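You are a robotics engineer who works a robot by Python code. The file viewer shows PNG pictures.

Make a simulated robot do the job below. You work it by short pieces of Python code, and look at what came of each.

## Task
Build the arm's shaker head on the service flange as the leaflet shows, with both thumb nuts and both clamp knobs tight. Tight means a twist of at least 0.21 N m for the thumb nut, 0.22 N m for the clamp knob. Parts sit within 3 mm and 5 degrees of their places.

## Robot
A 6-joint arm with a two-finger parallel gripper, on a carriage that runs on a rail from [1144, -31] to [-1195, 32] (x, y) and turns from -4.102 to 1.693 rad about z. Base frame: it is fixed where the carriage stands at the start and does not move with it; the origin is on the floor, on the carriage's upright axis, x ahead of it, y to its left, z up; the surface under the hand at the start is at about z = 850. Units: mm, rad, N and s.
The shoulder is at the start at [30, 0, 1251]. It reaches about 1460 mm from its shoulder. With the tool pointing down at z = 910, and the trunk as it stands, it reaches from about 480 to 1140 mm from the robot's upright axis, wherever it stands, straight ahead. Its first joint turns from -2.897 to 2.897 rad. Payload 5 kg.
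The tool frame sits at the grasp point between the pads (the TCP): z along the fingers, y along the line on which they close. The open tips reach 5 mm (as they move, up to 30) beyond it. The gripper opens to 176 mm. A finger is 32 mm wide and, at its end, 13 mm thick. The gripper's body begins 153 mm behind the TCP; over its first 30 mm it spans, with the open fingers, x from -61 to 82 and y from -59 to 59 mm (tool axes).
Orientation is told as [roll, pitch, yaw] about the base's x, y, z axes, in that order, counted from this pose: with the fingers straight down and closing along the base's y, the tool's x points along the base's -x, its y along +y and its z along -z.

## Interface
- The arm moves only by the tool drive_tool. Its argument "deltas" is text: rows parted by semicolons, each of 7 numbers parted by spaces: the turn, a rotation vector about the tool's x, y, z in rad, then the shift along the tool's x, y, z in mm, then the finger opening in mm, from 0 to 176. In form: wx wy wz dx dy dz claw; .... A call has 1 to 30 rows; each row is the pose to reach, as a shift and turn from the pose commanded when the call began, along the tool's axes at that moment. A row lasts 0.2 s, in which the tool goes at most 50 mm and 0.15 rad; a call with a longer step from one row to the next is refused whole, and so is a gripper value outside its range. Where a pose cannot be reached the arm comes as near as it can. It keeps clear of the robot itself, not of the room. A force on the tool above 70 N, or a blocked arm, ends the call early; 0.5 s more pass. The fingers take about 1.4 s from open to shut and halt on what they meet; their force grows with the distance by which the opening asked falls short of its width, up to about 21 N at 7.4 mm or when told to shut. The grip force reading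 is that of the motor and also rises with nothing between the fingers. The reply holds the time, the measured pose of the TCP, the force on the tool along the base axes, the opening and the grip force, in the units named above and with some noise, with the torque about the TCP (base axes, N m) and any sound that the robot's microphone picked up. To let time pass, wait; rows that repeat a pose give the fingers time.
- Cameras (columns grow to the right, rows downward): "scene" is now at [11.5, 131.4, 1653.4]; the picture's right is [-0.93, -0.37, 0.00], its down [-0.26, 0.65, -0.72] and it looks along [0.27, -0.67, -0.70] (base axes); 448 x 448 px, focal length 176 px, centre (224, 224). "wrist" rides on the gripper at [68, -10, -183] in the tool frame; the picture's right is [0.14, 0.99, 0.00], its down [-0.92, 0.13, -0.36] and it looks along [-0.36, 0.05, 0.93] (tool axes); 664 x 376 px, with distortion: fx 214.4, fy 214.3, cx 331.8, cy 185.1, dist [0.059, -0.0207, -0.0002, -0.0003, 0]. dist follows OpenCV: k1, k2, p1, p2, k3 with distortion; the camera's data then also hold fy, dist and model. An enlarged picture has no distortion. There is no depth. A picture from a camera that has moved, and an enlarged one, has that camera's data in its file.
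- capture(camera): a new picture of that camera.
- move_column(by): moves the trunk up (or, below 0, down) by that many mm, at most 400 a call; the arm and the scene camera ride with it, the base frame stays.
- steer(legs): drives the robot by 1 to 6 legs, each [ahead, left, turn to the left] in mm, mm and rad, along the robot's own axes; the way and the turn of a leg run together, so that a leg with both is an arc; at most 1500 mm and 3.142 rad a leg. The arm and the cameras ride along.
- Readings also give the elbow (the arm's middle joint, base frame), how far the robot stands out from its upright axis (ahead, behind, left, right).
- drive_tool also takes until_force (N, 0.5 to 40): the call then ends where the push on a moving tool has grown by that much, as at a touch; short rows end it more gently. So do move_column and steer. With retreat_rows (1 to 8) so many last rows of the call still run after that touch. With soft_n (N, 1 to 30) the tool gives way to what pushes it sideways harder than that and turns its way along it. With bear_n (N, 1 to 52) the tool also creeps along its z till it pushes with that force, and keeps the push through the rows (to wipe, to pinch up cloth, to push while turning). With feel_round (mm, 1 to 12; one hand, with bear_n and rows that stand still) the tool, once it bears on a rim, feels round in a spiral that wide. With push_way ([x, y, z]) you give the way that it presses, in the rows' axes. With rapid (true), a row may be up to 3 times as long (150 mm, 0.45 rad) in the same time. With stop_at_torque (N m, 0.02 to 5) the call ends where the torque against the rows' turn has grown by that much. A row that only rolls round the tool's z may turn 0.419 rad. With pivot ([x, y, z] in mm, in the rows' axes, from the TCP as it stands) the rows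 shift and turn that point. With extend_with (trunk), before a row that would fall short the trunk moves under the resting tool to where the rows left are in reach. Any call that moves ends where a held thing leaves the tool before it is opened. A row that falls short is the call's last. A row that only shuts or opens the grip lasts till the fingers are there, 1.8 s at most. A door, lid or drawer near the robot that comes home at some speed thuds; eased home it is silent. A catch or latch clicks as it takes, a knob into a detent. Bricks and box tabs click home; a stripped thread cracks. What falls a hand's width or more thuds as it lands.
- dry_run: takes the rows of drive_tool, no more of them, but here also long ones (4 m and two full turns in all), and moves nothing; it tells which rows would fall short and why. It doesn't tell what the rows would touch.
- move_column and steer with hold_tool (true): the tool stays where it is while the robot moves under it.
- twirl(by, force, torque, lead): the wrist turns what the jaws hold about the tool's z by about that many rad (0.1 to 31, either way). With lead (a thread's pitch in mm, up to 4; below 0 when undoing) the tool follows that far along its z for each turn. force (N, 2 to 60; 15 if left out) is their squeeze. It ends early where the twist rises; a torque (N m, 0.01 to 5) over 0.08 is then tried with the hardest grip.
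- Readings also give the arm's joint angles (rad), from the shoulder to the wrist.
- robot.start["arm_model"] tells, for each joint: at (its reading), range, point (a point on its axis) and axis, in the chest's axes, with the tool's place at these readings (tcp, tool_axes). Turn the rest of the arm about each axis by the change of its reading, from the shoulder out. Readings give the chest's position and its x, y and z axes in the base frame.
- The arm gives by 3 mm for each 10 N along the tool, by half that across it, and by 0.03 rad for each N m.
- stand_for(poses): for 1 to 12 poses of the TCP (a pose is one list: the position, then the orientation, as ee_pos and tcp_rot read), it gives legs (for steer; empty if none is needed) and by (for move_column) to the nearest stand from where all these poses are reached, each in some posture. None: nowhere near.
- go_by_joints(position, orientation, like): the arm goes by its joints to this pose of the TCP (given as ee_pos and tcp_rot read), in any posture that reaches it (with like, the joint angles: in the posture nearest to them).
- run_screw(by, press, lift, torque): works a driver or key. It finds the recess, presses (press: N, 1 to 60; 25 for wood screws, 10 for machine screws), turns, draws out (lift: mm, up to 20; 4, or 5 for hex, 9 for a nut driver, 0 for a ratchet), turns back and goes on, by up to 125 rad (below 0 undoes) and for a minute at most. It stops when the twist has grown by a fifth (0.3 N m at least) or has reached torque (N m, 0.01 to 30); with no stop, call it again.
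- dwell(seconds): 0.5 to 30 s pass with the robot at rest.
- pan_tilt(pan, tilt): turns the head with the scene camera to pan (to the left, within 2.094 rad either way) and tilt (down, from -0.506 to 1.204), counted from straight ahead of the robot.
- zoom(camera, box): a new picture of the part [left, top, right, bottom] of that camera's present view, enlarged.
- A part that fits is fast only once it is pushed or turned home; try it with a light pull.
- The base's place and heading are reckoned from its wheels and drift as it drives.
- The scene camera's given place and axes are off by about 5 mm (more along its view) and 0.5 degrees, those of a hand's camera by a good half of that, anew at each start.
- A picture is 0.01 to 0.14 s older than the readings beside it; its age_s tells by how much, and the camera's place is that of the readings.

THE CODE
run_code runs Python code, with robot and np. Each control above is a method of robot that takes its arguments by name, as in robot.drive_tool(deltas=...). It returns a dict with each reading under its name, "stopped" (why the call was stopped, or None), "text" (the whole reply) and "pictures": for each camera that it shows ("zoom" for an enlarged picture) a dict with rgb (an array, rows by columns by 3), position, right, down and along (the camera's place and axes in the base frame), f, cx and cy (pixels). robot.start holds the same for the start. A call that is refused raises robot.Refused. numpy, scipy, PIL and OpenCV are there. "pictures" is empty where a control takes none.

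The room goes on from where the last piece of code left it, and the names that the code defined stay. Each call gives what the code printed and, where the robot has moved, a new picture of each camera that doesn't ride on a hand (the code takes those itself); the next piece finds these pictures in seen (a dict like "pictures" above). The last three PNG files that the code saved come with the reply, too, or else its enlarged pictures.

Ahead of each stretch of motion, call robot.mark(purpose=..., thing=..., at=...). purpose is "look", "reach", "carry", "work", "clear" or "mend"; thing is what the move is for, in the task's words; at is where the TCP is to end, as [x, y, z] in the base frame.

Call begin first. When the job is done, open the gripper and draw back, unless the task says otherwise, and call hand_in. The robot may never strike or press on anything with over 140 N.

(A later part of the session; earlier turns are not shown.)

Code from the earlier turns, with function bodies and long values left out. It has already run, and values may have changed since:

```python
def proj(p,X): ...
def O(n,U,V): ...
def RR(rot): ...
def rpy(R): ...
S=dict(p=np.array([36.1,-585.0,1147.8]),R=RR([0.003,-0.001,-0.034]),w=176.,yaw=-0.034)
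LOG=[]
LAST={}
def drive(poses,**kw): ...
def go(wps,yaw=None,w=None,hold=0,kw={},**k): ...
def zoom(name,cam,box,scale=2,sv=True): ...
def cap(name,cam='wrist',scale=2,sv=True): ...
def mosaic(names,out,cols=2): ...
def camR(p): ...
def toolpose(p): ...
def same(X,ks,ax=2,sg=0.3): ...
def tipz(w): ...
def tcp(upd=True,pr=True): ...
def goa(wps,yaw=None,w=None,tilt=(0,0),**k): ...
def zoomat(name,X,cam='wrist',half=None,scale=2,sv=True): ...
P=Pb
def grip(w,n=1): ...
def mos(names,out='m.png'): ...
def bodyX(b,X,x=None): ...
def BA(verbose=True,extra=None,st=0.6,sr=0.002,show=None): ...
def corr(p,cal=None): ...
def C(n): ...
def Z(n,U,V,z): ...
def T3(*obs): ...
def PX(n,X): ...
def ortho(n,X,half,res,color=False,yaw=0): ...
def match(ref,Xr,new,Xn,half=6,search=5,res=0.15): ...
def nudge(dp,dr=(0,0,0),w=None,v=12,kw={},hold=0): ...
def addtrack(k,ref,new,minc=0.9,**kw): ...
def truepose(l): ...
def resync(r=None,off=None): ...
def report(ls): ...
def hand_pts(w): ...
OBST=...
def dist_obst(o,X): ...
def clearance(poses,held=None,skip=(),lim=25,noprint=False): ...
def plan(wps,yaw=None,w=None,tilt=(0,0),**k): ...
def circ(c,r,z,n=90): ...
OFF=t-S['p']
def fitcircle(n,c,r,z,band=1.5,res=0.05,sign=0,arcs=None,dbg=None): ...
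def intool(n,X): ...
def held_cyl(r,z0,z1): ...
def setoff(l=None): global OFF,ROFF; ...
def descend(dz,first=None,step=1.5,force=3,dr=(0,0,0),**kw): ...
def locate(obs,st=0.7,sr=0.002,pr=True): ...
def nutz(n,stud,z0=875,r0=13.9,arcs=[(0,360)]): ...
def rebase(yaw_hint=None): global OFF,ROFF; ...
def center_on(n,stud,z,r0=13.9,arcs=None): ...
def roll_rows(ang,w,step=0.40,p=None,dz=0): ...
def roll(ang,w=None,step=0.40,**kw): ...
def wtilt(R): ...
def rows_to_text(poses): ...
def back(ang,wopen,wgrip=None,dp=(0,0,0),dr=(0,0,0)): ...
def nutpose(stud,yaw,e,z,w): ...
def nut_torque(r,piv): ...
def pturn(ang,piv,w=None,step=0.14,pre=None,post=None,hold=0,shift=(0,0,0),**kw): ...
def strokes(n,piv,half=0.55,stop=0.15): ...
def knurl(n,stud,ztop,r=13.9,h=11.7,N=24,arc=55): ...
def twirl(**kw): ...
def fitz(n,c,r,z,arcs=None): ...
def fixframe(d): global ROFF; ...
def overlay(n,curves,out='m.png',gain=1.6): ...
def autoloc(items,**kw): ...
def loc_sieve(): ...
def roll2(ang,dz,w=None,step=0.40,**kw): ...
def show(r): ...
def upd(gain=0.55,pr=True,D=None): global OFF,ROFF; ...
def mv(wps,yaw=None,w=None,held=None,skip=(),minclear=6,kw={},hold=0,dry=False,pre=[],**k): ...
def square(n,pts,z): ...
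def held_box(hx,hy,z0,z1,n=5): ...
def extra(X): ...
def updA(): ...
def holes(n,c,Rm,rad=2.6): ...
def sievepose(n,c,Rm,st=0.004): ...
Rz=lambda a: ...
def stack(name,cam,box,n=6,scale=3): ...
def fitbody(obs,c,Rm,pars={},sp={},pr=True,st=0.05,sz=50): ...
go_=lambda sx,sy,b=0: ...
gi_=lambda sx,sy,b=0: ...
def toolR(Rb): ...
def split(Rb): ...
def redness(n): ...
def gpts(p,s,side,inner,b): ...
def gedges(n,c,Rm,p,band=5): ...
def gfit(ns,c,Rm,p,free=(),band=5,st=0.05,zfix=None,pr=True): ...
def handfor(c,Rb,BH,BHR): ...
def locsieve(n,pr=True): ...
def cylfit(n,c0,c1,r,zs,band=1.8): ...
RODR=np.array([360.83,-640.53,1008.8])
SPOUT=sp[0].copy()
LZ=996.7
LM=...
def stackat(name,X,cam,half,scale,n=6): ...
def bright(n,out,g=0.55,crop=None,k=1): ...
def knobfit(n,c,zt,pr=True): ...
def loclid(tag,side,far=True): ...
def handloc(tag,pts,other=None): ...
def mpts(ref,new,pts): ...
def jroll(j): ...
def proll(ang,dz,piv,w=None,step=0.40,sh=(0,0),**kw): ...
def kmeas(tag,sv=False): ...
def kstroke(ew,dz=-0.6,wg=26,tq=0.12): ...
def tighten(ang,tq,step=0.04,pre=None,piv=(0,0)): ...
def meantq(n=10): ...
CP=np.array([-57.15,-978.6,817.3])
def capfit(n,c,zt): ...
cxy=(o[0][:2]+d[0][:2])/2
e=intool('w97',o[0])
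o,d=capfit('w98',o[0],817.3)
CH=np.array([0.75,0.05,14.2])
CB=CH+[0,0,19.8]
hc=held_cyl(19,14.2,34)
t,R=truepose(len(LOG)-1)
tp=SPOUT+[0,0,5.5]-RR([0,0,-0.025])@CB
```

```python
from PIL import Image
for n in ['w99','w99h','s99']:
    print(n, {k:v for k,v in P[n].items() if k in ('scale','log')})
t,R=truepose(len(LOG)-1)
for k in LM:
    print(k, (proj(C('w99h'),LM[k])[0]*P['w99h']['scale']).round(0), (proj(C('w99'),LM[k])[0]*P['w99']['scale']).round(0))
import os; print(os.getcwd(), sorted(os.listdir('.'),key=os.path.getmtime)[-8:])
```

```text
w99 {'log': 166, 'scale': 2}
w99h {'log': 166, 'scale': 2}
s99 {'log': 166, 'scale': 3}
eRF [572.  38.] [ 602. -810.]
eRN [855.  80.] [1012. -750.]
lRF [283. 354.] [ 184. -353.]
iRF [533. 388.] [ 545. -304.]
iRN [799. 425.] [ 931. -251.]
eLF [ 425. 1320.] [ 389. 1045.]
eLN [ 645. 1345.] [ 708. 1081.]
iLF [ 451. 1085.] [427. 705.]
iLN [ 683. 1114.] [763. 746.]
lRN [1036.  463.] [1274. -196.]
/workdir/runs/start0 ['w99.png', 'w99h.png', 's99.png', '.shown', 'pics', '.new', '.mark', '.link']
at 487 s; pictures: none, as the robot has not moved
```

View /workdir/runs/start0/w99.png

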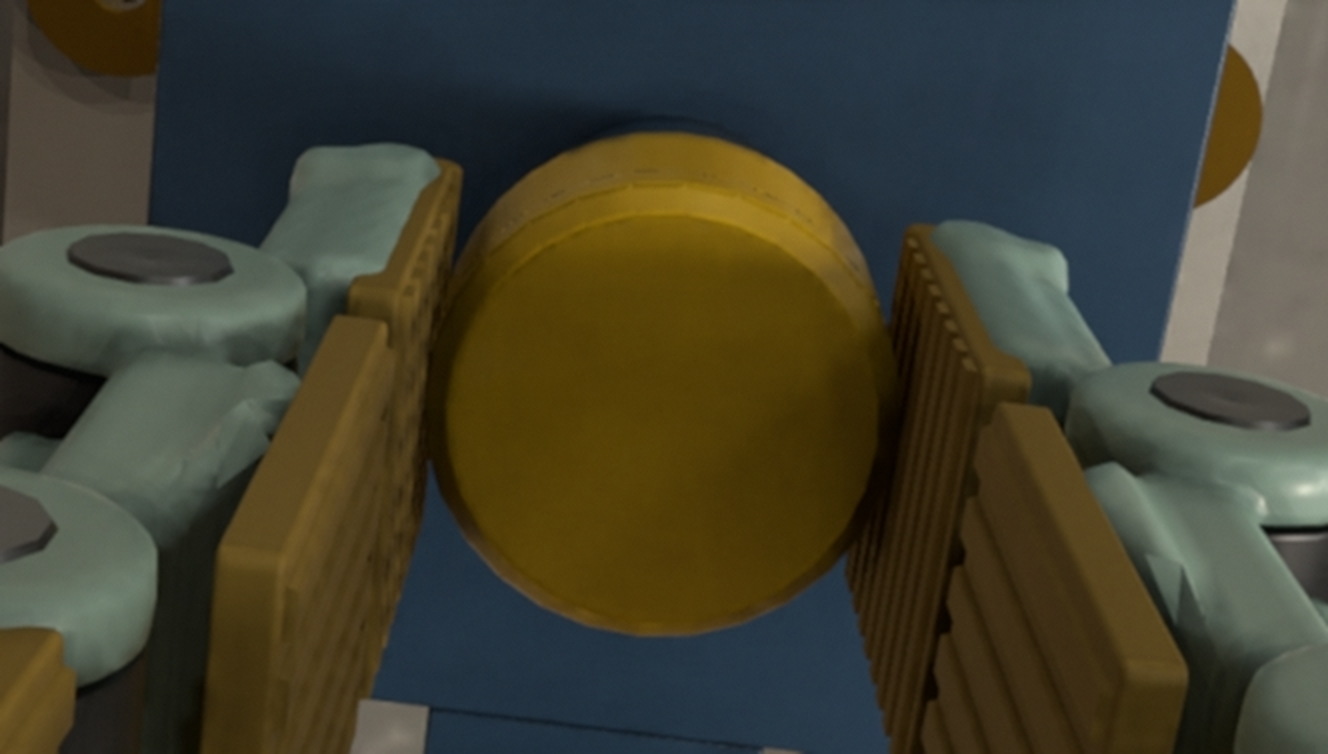

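View /workdir/runs/start0/w99h.png

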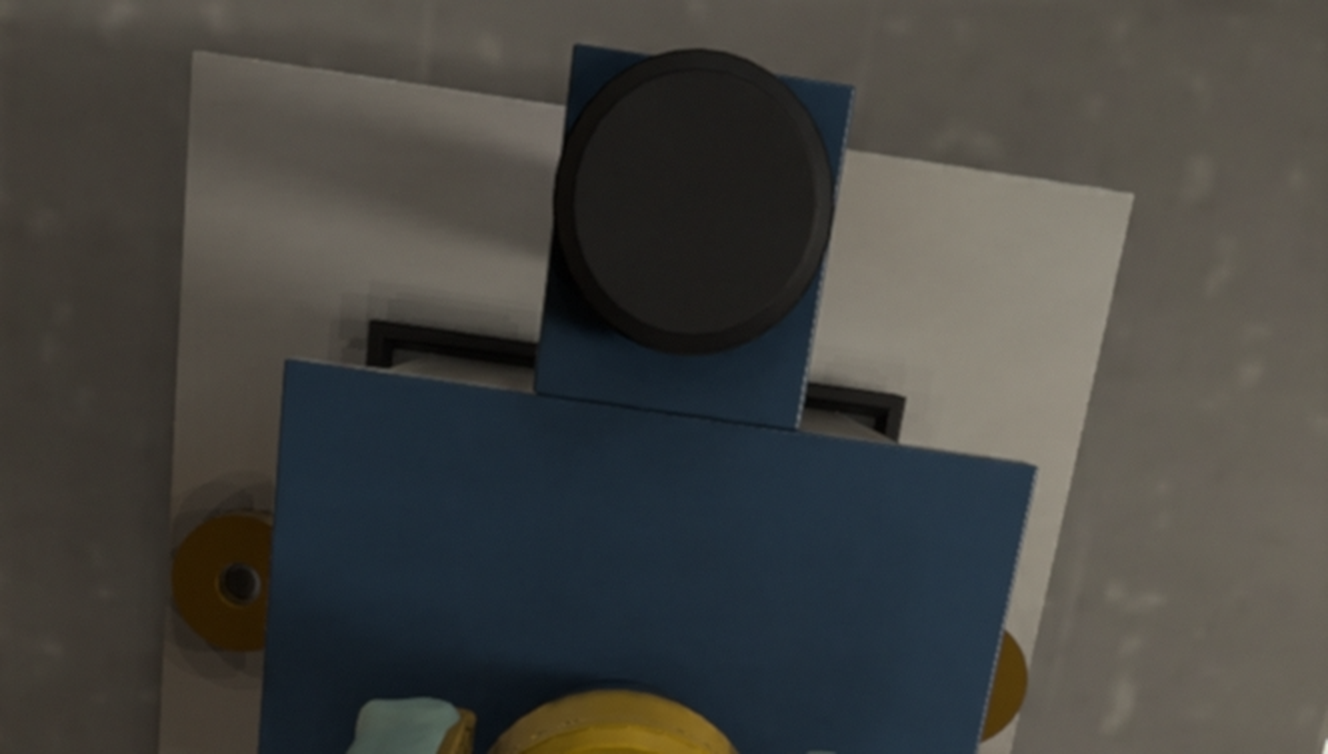

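View /workdir/runs/start0/s99.png

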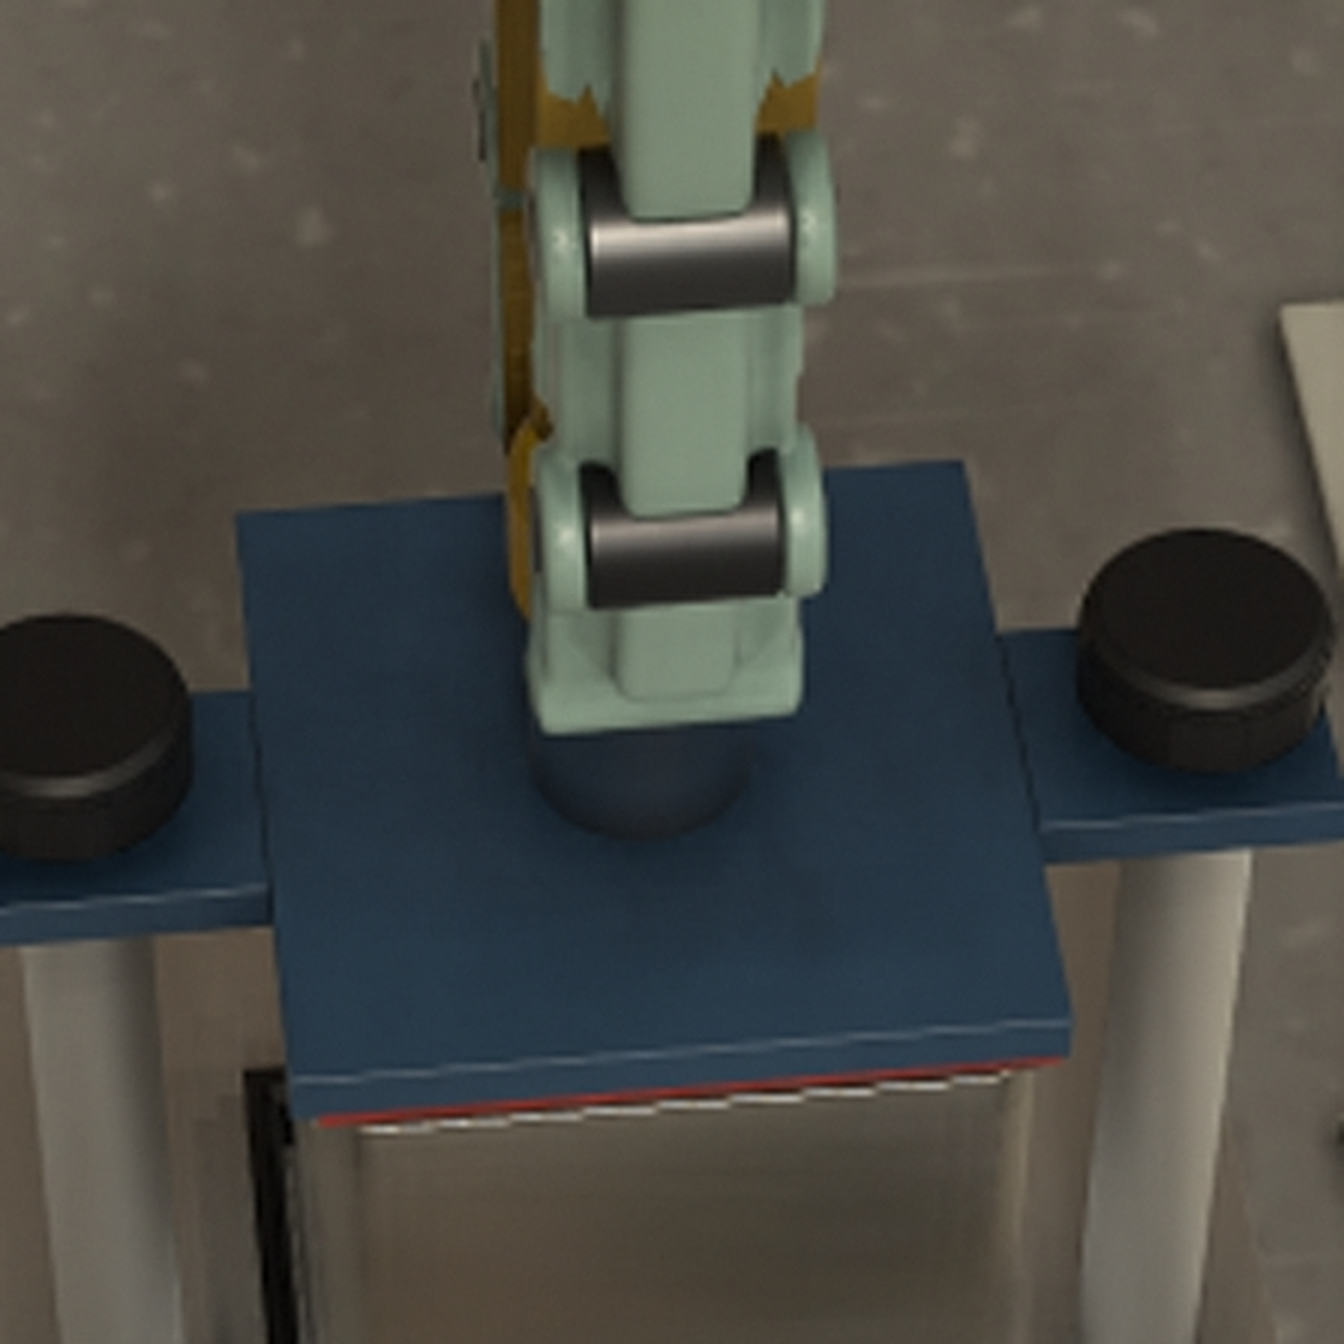

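```python
obs=[('eRF','w99h',574,44),('eRN','w99h',855,86),('lRF','w99h',285,359),('iRF','w99h',534,393),('iRN','w99h',799,431),('lRN','w99h',1037,465),('iLF','w99',430,706),('iLN','w99',762,748)]
t,R=locate([(LM[k],n,u,v) for k,n,u,v in obs])
c=t+R@CH
print('cap top',c.round(2))
o,d=capfit('w99',c,c[2])
cb=t+R@np.array([CH[0],CH[1],34.]); print('cap bottom',cb.round(2),'spout',SPOUT,'delta',(SPOUT-cb).round(2))
overlay('w99',[circ(np.r_[SPOUT[:2],LZ],15) if True else None])
```

```text
located [ 436.02 -642.23 1065.04] [ 0.001  0.005 -0.026] moved [-0.56 -0.19  0.75] res [-0.8  0.2  0.4 -0.3  0.1 -0.6  0.1 -0.6  0.7 -1.8 -1.3  2.  -1.2  0.7  1.9  0.1]
cap top [ 435.2  -642.14 1050.85]
  cap outer [ 435.35 -642.18 1048.85] (18.87, 0.049, 47) [ 0.59  0.01 16.2 ] disc [ 435.2  -642.12 1050.85] (17.07, 0.049, 108) [ 0.75  0.08 14.2 ]
cap bottom [ 435.11 -642.12 1031.05] spout [ 436.236 -641.56  1024.7  ] delta [ 1.13  0.56 -6.35]
Traceback (most recent call last):
  File "code158", line 7, in <module>
    overlay('w99',[circ(np.r_[SPOUT[:2],LZ],15) if True else None])
                   ~~~~^^^^^^^^^^^^^^^^^^^^^^^^
TypeError: circ() missing 1 required positional argument: 'z'
at 487 s; pictures: none, as the robot has not moved
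```

```python
robot.mark(purpose='carry',thing='yellow cap onto the spout',at=[437.0,-641.7,1042])
r=descend(24,first=[1.0,0.55,-2],step=1.2,force=6,dr=(-0.001,-0.004,0))
print(r['text'])
print(truepose(len(LOG)-1)[0])
zoom('w100','wrist',P['w99']['box'] if 'box' in P['w99'] else [256,200,392,277],2)
zoom('s100','scene',[204,200,248,244],3)
```

```text
t 490.7 stopped in row 18: the force on the tool changed by as much  ee [438.3, -642.7, 1044.9] F [-0.4, -0.1, 0.1] T [0.05, 0.02, 0.0] w 37.5 20.2 
  est [ 437.76 -641.89 1044.15] tilt [ 0.002 -0.   ] yaw -0.0256 meas off [0.12 2.2  1.76]
clock: 490.7
ee_pos: [438.3, -642.7, 1044.9]
tcp_rot: [0.004, -0.001, -0.027]
contact_force: [-0.4, -0.1, 0.1]
torque: [0.05, 0.02, 0.0]
gripper_width: 37.5
grasp_force: 20.2
joint angles: [-0.222, 0.543, 0.0, 2.157, 0.005, 0.445, -1.356]
elbow: [392.4, -405.1, 1783.3]
joints allow a turn about the tool's z of: [4.363, -1.571]
trunk travel left (down, up): [-218.0, 132.0]
robot x, y, heading: [318.4, -11.6, -1.6]
stands out: [695.0, 247.0, 1054.0, 1746.0]
chest position: [321.0, -8.3, 1250.7]
chest axes: [[-0.029, -0.9996, 0.0001], [0.9996, -0.029, 0.0], [0.0, 0.0001, 1.0]]
head pan, tilt: [-0.098, 0.867]
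stopped in row 18: the force on the tool changed by as much as was asked; the commanded pose now lies on the row's line, as far along as the tool got
[ 437.764 -641.893 1044.155]
at 491 s; pictures: scene, w100.png, s100.png
```

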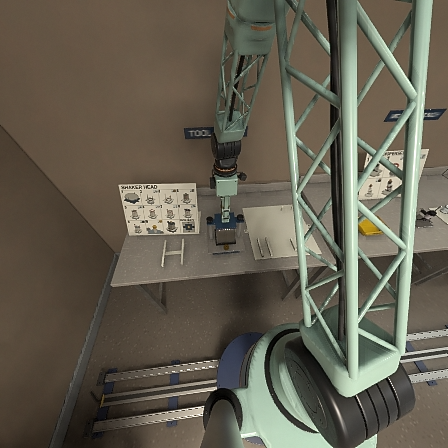

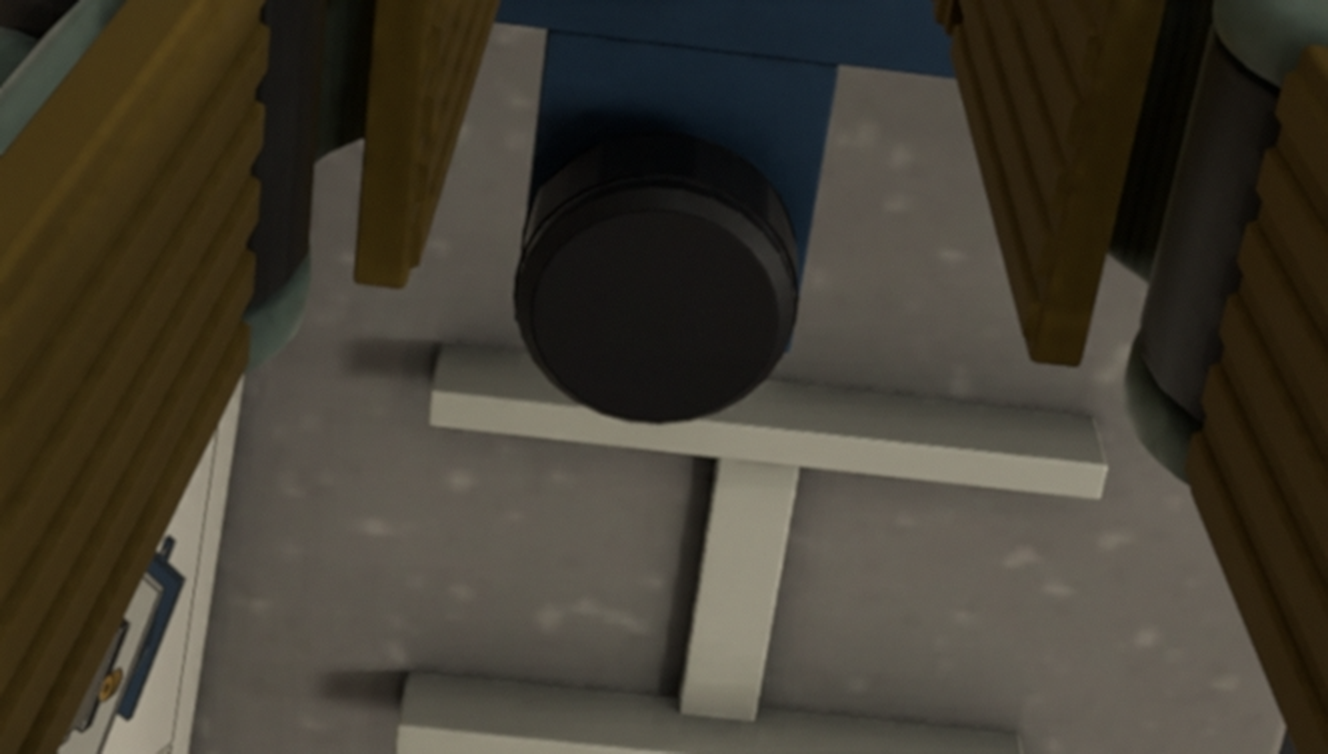

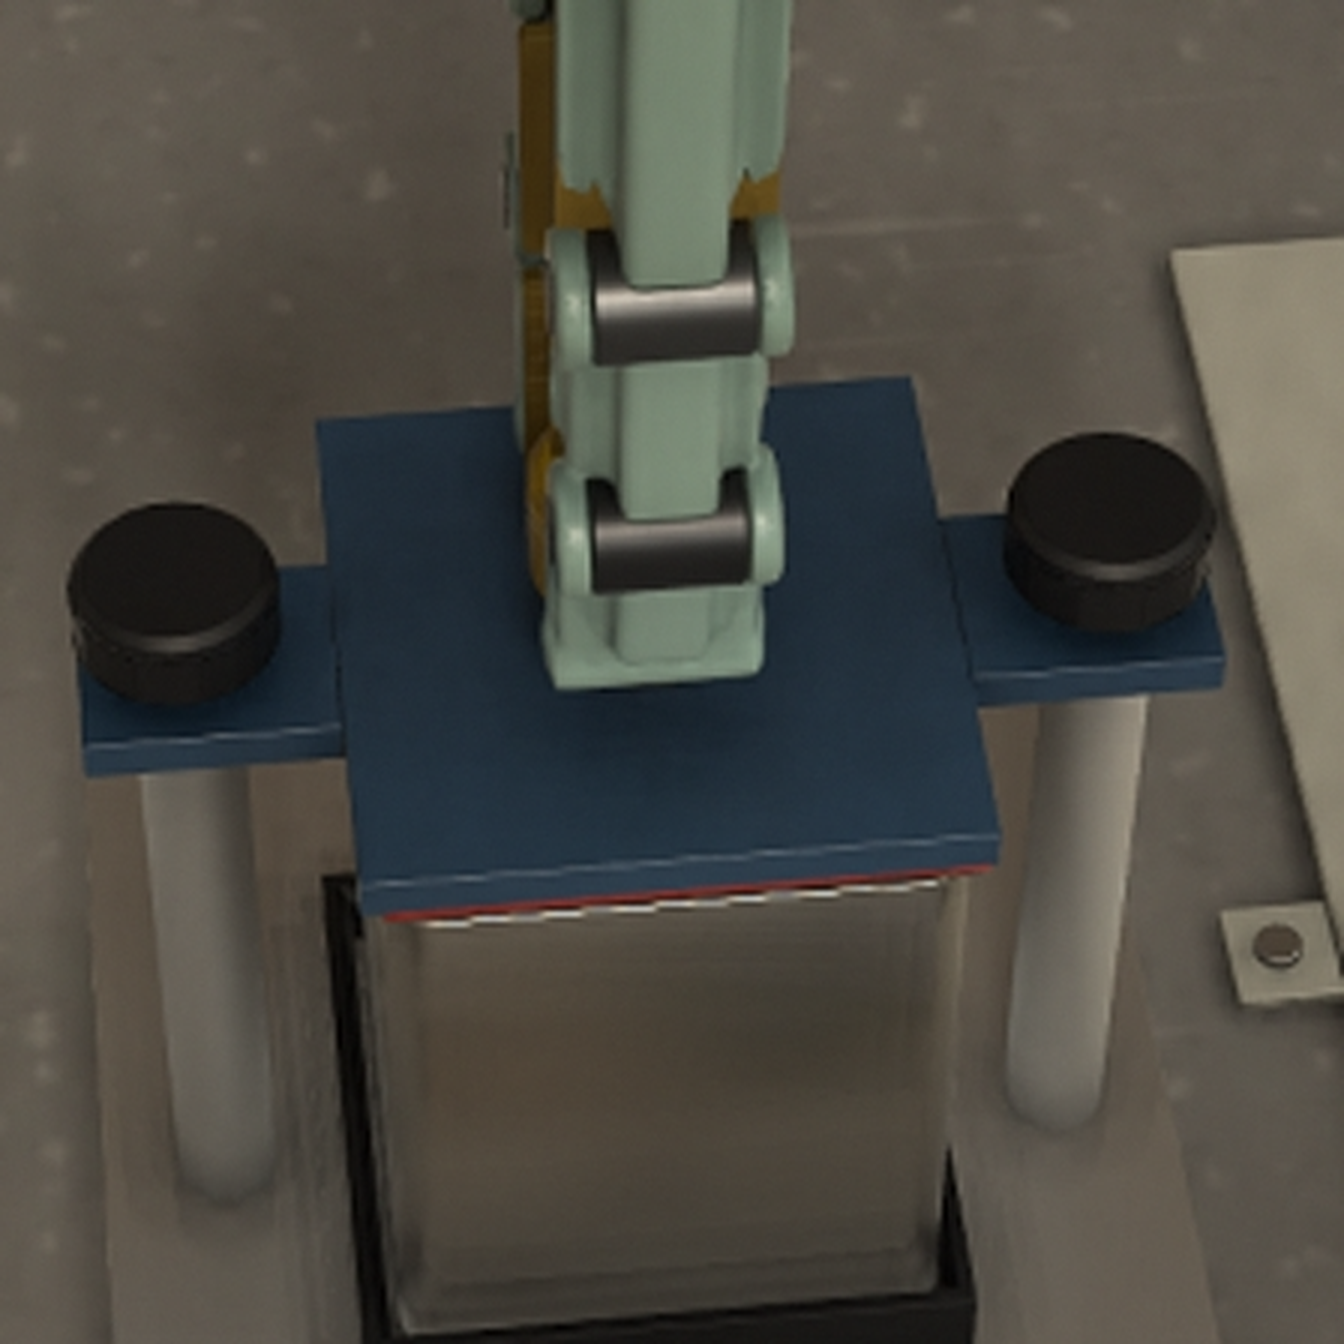

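```python
zoomat('w100',SPOUT+[0,0,3],'wrist',55,2)
zoomat('w100h',np.array([385,-640,LZ]),'wrist',80,2)
zoom('leaf','scene',[160,200,200,240],3)
for k in LM:
    print(k, (proj(C('w100h'),LM[k])[0]*2).round(0), (proj(C('w100'),LM[k])[0]*2).round(0))
```

```text
eRF [561. -28.] [ 598. -902.]
eRN [872.  18.] [1047. -835.]
lRF [246. 319.] [ 142. -400.]
iRF [519. 356.] [ 536. -346.]
iRN [809. 396.] [ 957. -288.]
eLF [ 404. 1353.] [ 371. 1099.]
eLN [ 639. 1380.] [ 711. 1137.]
iLF [ 431. 1105.] [410. 739.]
iLN [ 681. 1136.] [772. 783.]
lRN [1066.  438.] [1330. -228.]
at 491 s; pictures: w100.png, w100h.png, leaf.png
```

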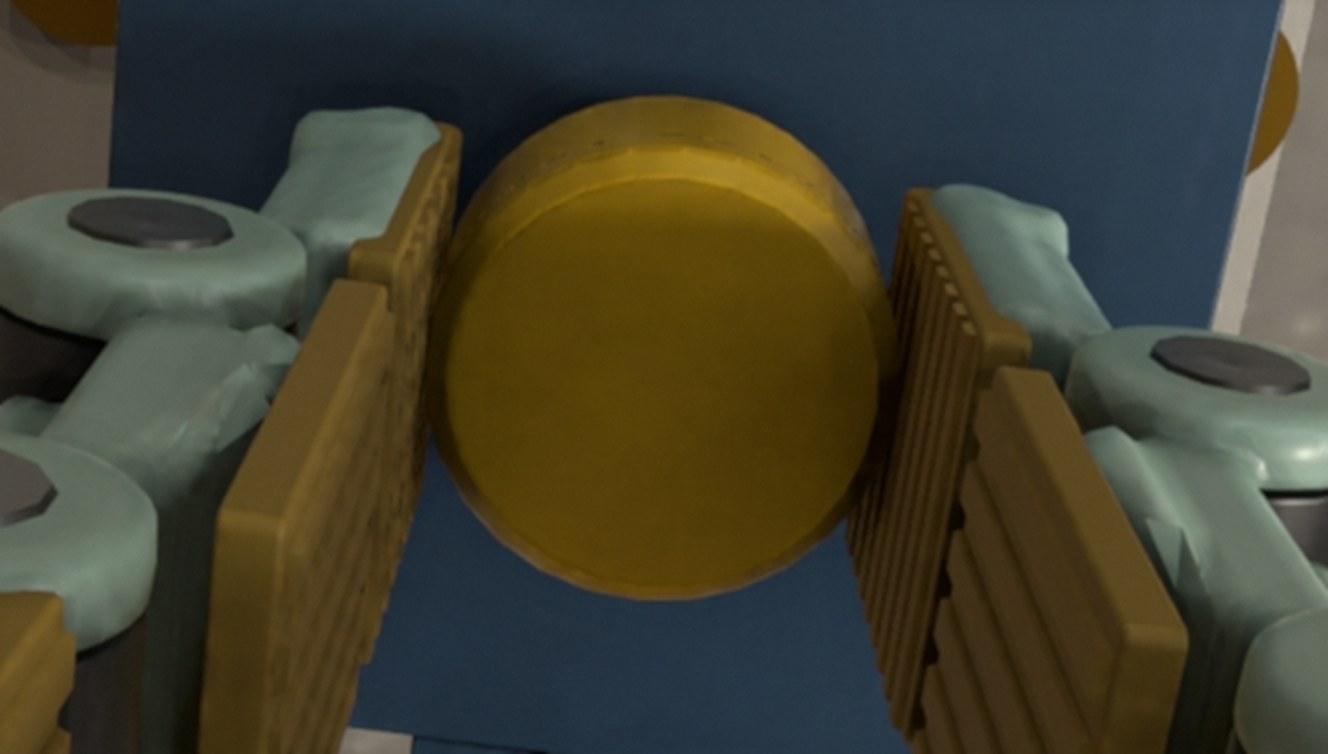

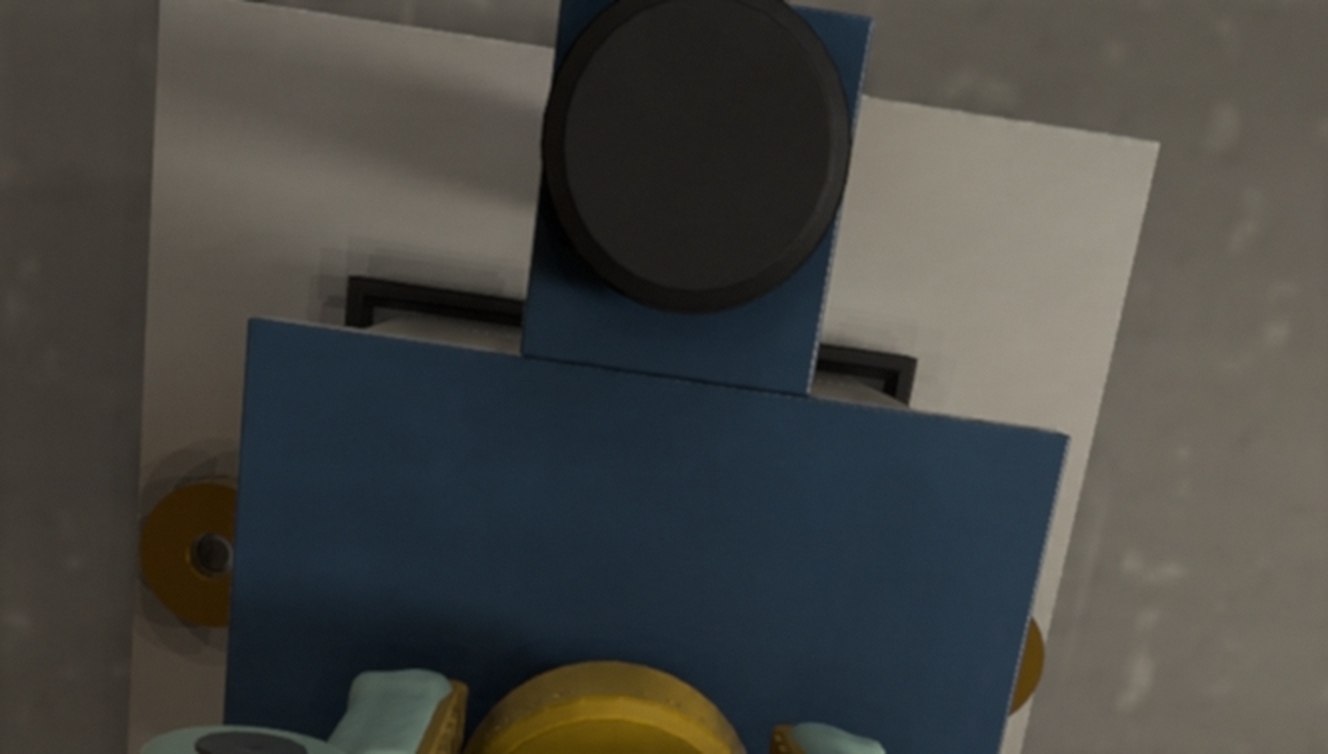

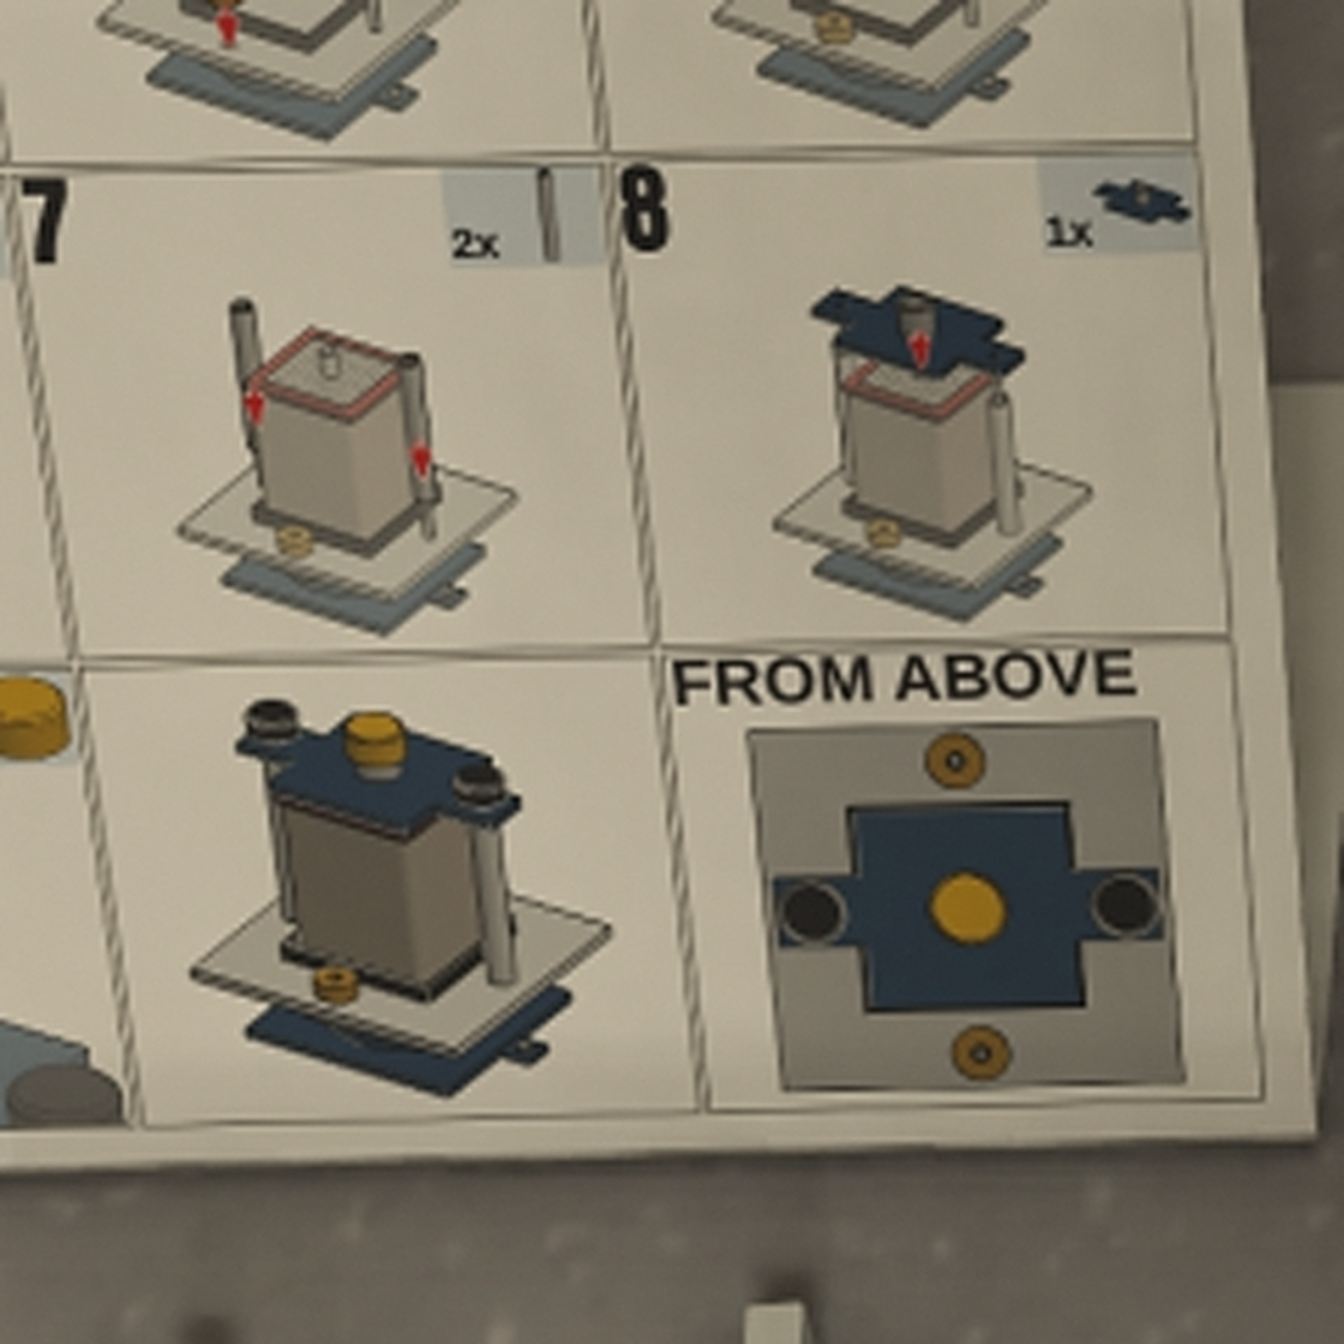

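```python
obs=[('eRN','w100h',872,18),('lRF','w100h',249,319),('iRF','w100h',522,356),('iRN','w100h',811,396),('lRN','w100h',1069,436),('iLF','w100',413,735)]
t,R=locate([(LM[k],n,u,v) for k,n,u,v in obs])
c=t+R@CH
print('cap top',c.round(2))
o,d=capfit('w100',c,c[2])
zoom('leaf2','scene',[138,214,166,242],3)
print(S,OFF)
```

```text
located [ 437.83 -642.16 1044.71] [ 0.002 -0.001 -0.026] moved [ 0.06 -0.26  0.56] res [ 1.3  0.1  0.2 -0.7 -0.9 -0.7 -0.3 -0.6 -1.4  0.6  0.6  1.2]
cap top [ 437.09 -642.06 1030.51]
  cap outer [ 437.26 -642.05 1028.51] (18.92, 0.051, 45) [ 0.58  0.06 16.2 ] disc [ 437.09 -642.02 1030.51] (17.08, 0.047, 111) [ 0.75  0.09 14.2 ]
{'p': array([ 438.766, -644.423, 1042.413]), 'R': array([[-1.   ,  0.02 , -0.002],
       [ 0.019,  1.   ,  0.001],
       [ 0.002,  0.001, -1.   ]]), 'w': np.float64(27.0), 'yaw': np.float64(-0.019504413938266428)} [-0.939  2.267  2.3  ]
at 491 s; pictures: leaf2.png
```

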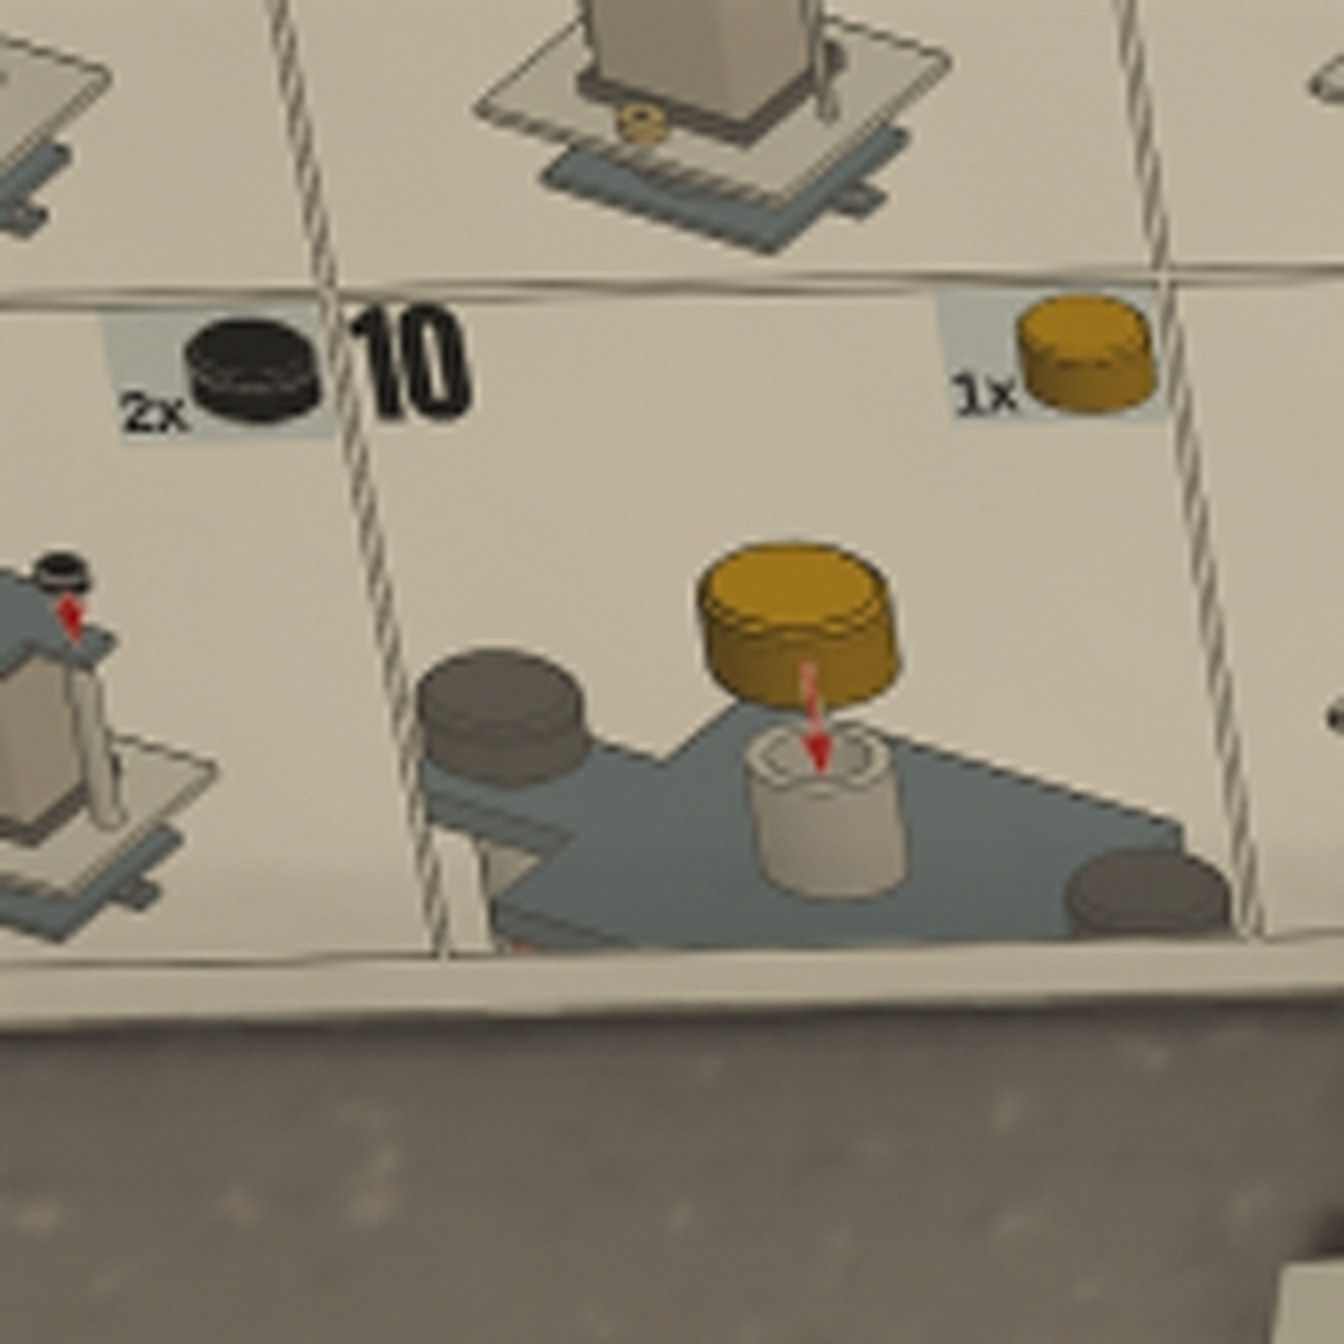

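```python
robot.mark(purpose='work',thing='press the yellow cap home on the spout',at=[437.2,-641.8,1042])
p0=S['p'].copy(); R0=S['R'].copy()
poses=[(p0+np.array([-0.6,0.35,0])*min(1,(i+1)/2)+[0,0,-1.0*(i+1)],R0,S['w']) for i in range(8)]
poses+= [poses[-1]]*3
r=drive(poses)
print(r['text'])
zoomat('w101',SPOUT+[0,0,3],'wrist',55,2)
zoomat('w101h',np.array([385,-640,LZ]),'wrist',80,2)
```

```text
t 493.0  ee [437.7, -642.0, 1042.8] F [0.6, 4.1, 17.2] T [0.13, 0.03, 0.05] w 37.5 20.5 mean force: [0.42, 4.11, 16.37] / heard: snap
clock: 493.0
ee_pos: [437.7, -642.0, 1042.8]
tcp_rot: [0.006, -0.003, -0.027]
contact_force: [0.6, 4.1, 17.2]
mean force: [0.42, 4.11, 16.37]
torque: [0.13, 0.03, 0.05]
gripper_width: 37.5
grasp_force: 20.5
joint angles: [-0.22, 0.546, 0.0, 2.157, 0.009, 0.445, -1.361]
elbow: [390.5, -407.3, 1781.7]
joints allow a turn about the tool's z of: [4.363, -1.571]
trunk travel left (down, up): [-218.0, 132.0]
robot x, y, heading: [318.3, -11.6, -1.6]
stands out: [695.0, 247.0, 1054.0, 1746.0]
chest position: [321.0, -7.7, 1250.8]
chest axes: [[-0.0291, -0.9996, 0.0006], [0.9996, -0.0291, 0.0001], [-0.0001, 0.0006, 1.0]]
head pan, tilt: [-0.098, 0.867]
heard: snap
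at 493 s; pictures: scene, w101.png, w101h.png
```

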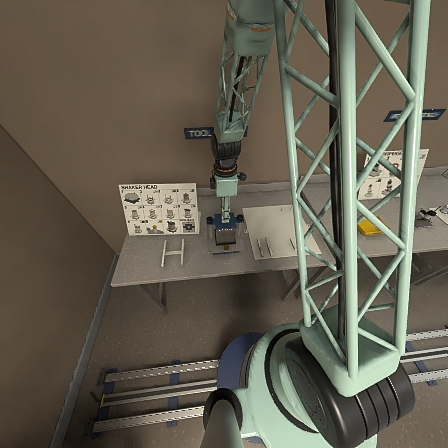

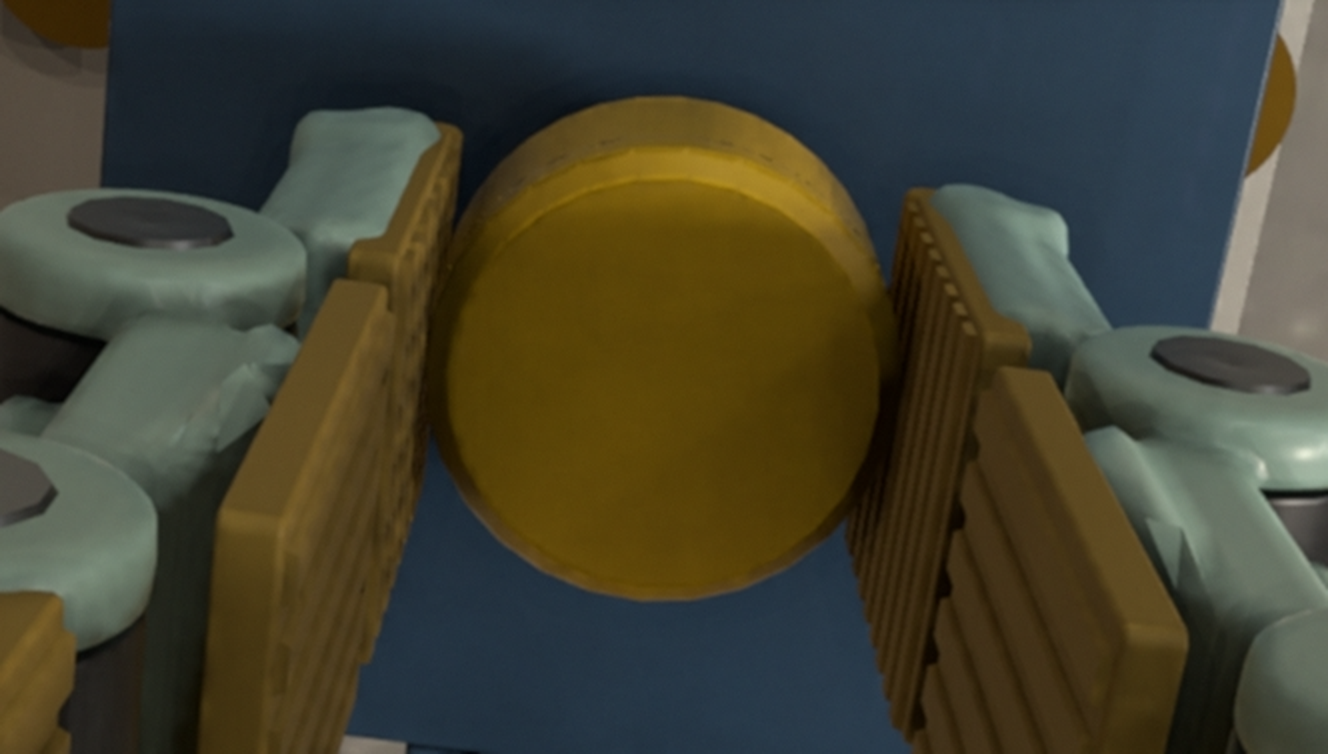

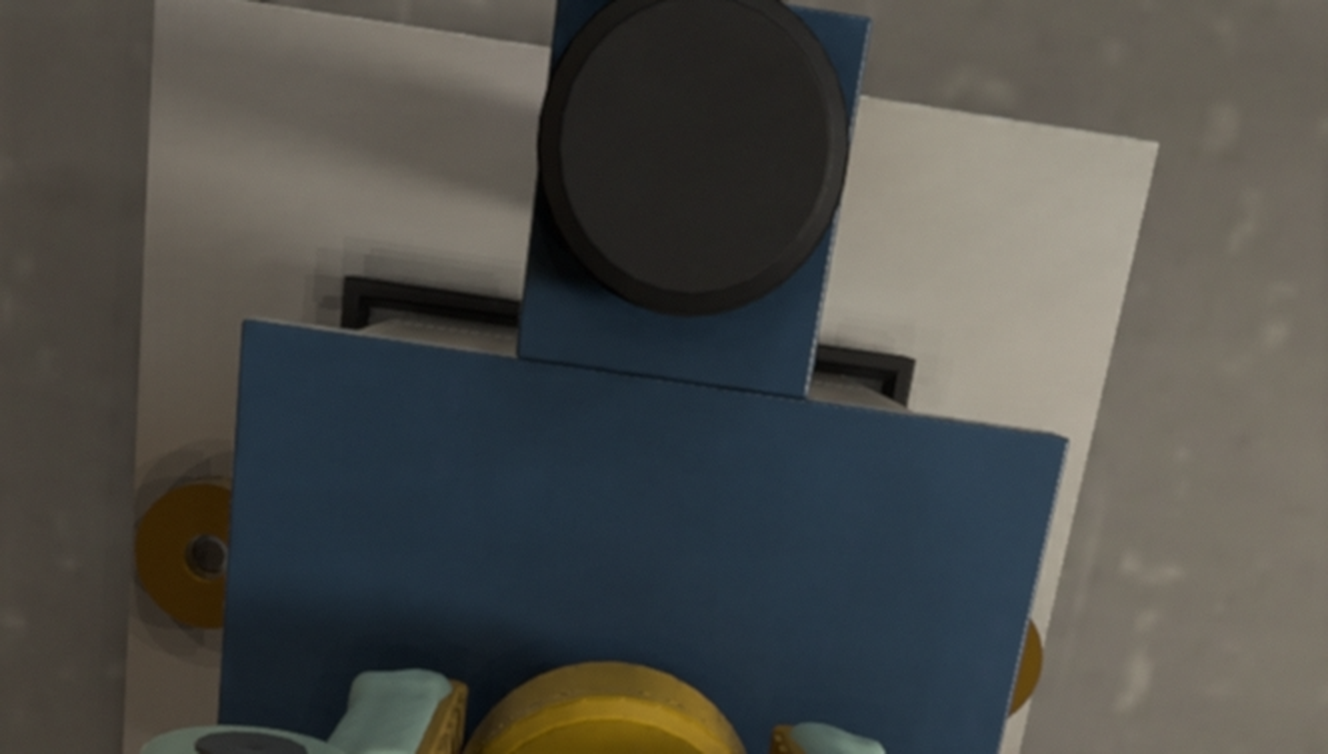

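```python
robot.mark(purpose='work',thing='try the yellow cap with a light pull',at=[437.2,-641.8,1043])
p0=S['p'].copy(); R0=S['R'].copy()
poses=[(p0+[0,0,z],R0,S['w']) for z in (2,4,5.5,6.4,7.0)]
poses+= [poses[-1]]*3
r=drive(poses)
print(r['text'])
```

```text
t 494.7  ee [437.6, -642.0, 1042.9] F [3.0, 2.0, -1.3] T [0.07, -0.11, 0.07] w 37.5 20.5 mean force: [3.29, 2.66, -3.36]
clock: 494.7
ee_pos: [437.6, -642.0, 1042.9]
tcp_rot: [0.005, -0.003, -0.024]
contact_force: [3.0, 2.0, -1.3]
mean force: [3.29, 2.66, -3.36]
torque: [0.07, -0.11, 0.07]
gripper_width: 37.5
grasp_force: 20.5
joint angles: [-0.218, 0.545, 0.0, 2.157, 0.012, 0.443, -1.367]
elbow: [389.2, -408.2, 1783.2]
joints allow a turn about the tool's z of: [4.363, -1.571]
trunk travel left (down, up): [-218.0, 132.0]
robot x, y, heading: [318.4, -11.6, -1.6]
stands out: [695.0, 247.0, 1054.0, 1746.0]
chest position: [321.3, -8.4, 1250.7]
chest axes: [[-0.0289, -0.9996, 0.0], [0.9996, -0.0289, -0.0002], [0.0002, 0.0, 1.0]]
head pan, tilt: [-0.098, 0.867]
at 495 s; pictures: scene
```

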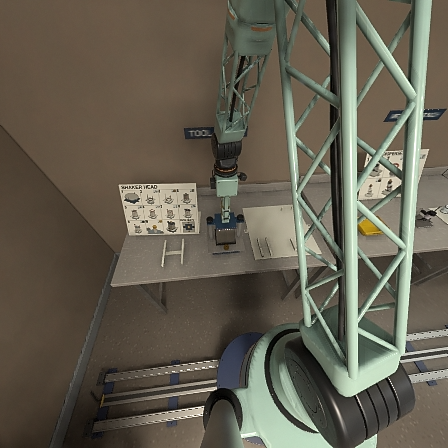

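```python
robot.mark(purpose='clear',thing='yellow cap and finished shaker head',at=[437,-640,1180])
p0=S['p'].copy(); R0=S['R'].copy()
poses=[(p0+[0.3,0.3,-0.8],R0,58.)]
zs=[4,14,32,56,82,106,124,134,137]
poses+=[(p0+[0.3,0.3,z],R0,min(80.,58+z*0.4)) for z in zs]
r=drive(poses)
print(r['text'])
upd()
zoom('s102','scene',[198,203,256,261],3)
zoomat('w102',np.array([436,-641,LZ]),'wrist',110,2)
```

```text
t 498.0  ee [436.2, -642.3, 1181.4] F [0.8, -0.3, 0.9] T [-0.01, 0.03, 0.0] w 79.8 0.2 
clock: 498.0
ee_pos: [436.2, -642.3, 1181.4]
tcp_rot: [-0.001, 0.0, -0.023]
contact_force: [0.8, -0.3, 0.9]
torque: [-0.01, 0.03, 0.0]
gripper_width: 79.8
grasp_force: 0.2
joint angles: [-0.222, 0.365, 0.0, 2.066, -0.002, 0.709, -1.354]
elbow: [373.3, -308.6, 1843.3]
joints allow a turn about the tool's z of: [4.363, -1.571]
trunk travel left (down, up): [-218.0, 132.0]
robot x, y, heading: [318.4, -11.6, -1.6]
stands out: [700.0, 247.0, 1054.0, 1746.0]
chest position: [321.1, -8.3, 1250.7]
chest axes: [[-0.029, -0.9996, 0.0], [0.9996, -0.029, 0.0], [0.0, 0.0, 1.0]]
head pan, tilt: [-0.098, 0.867]
  est [ 437.16 -641.89 1180.75] tilt [0.    0.001] yaw -0.0274 meas off [-1.61  1.56  2.36]
at 498 s; pictures: scene, s102.png, w102.png
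```

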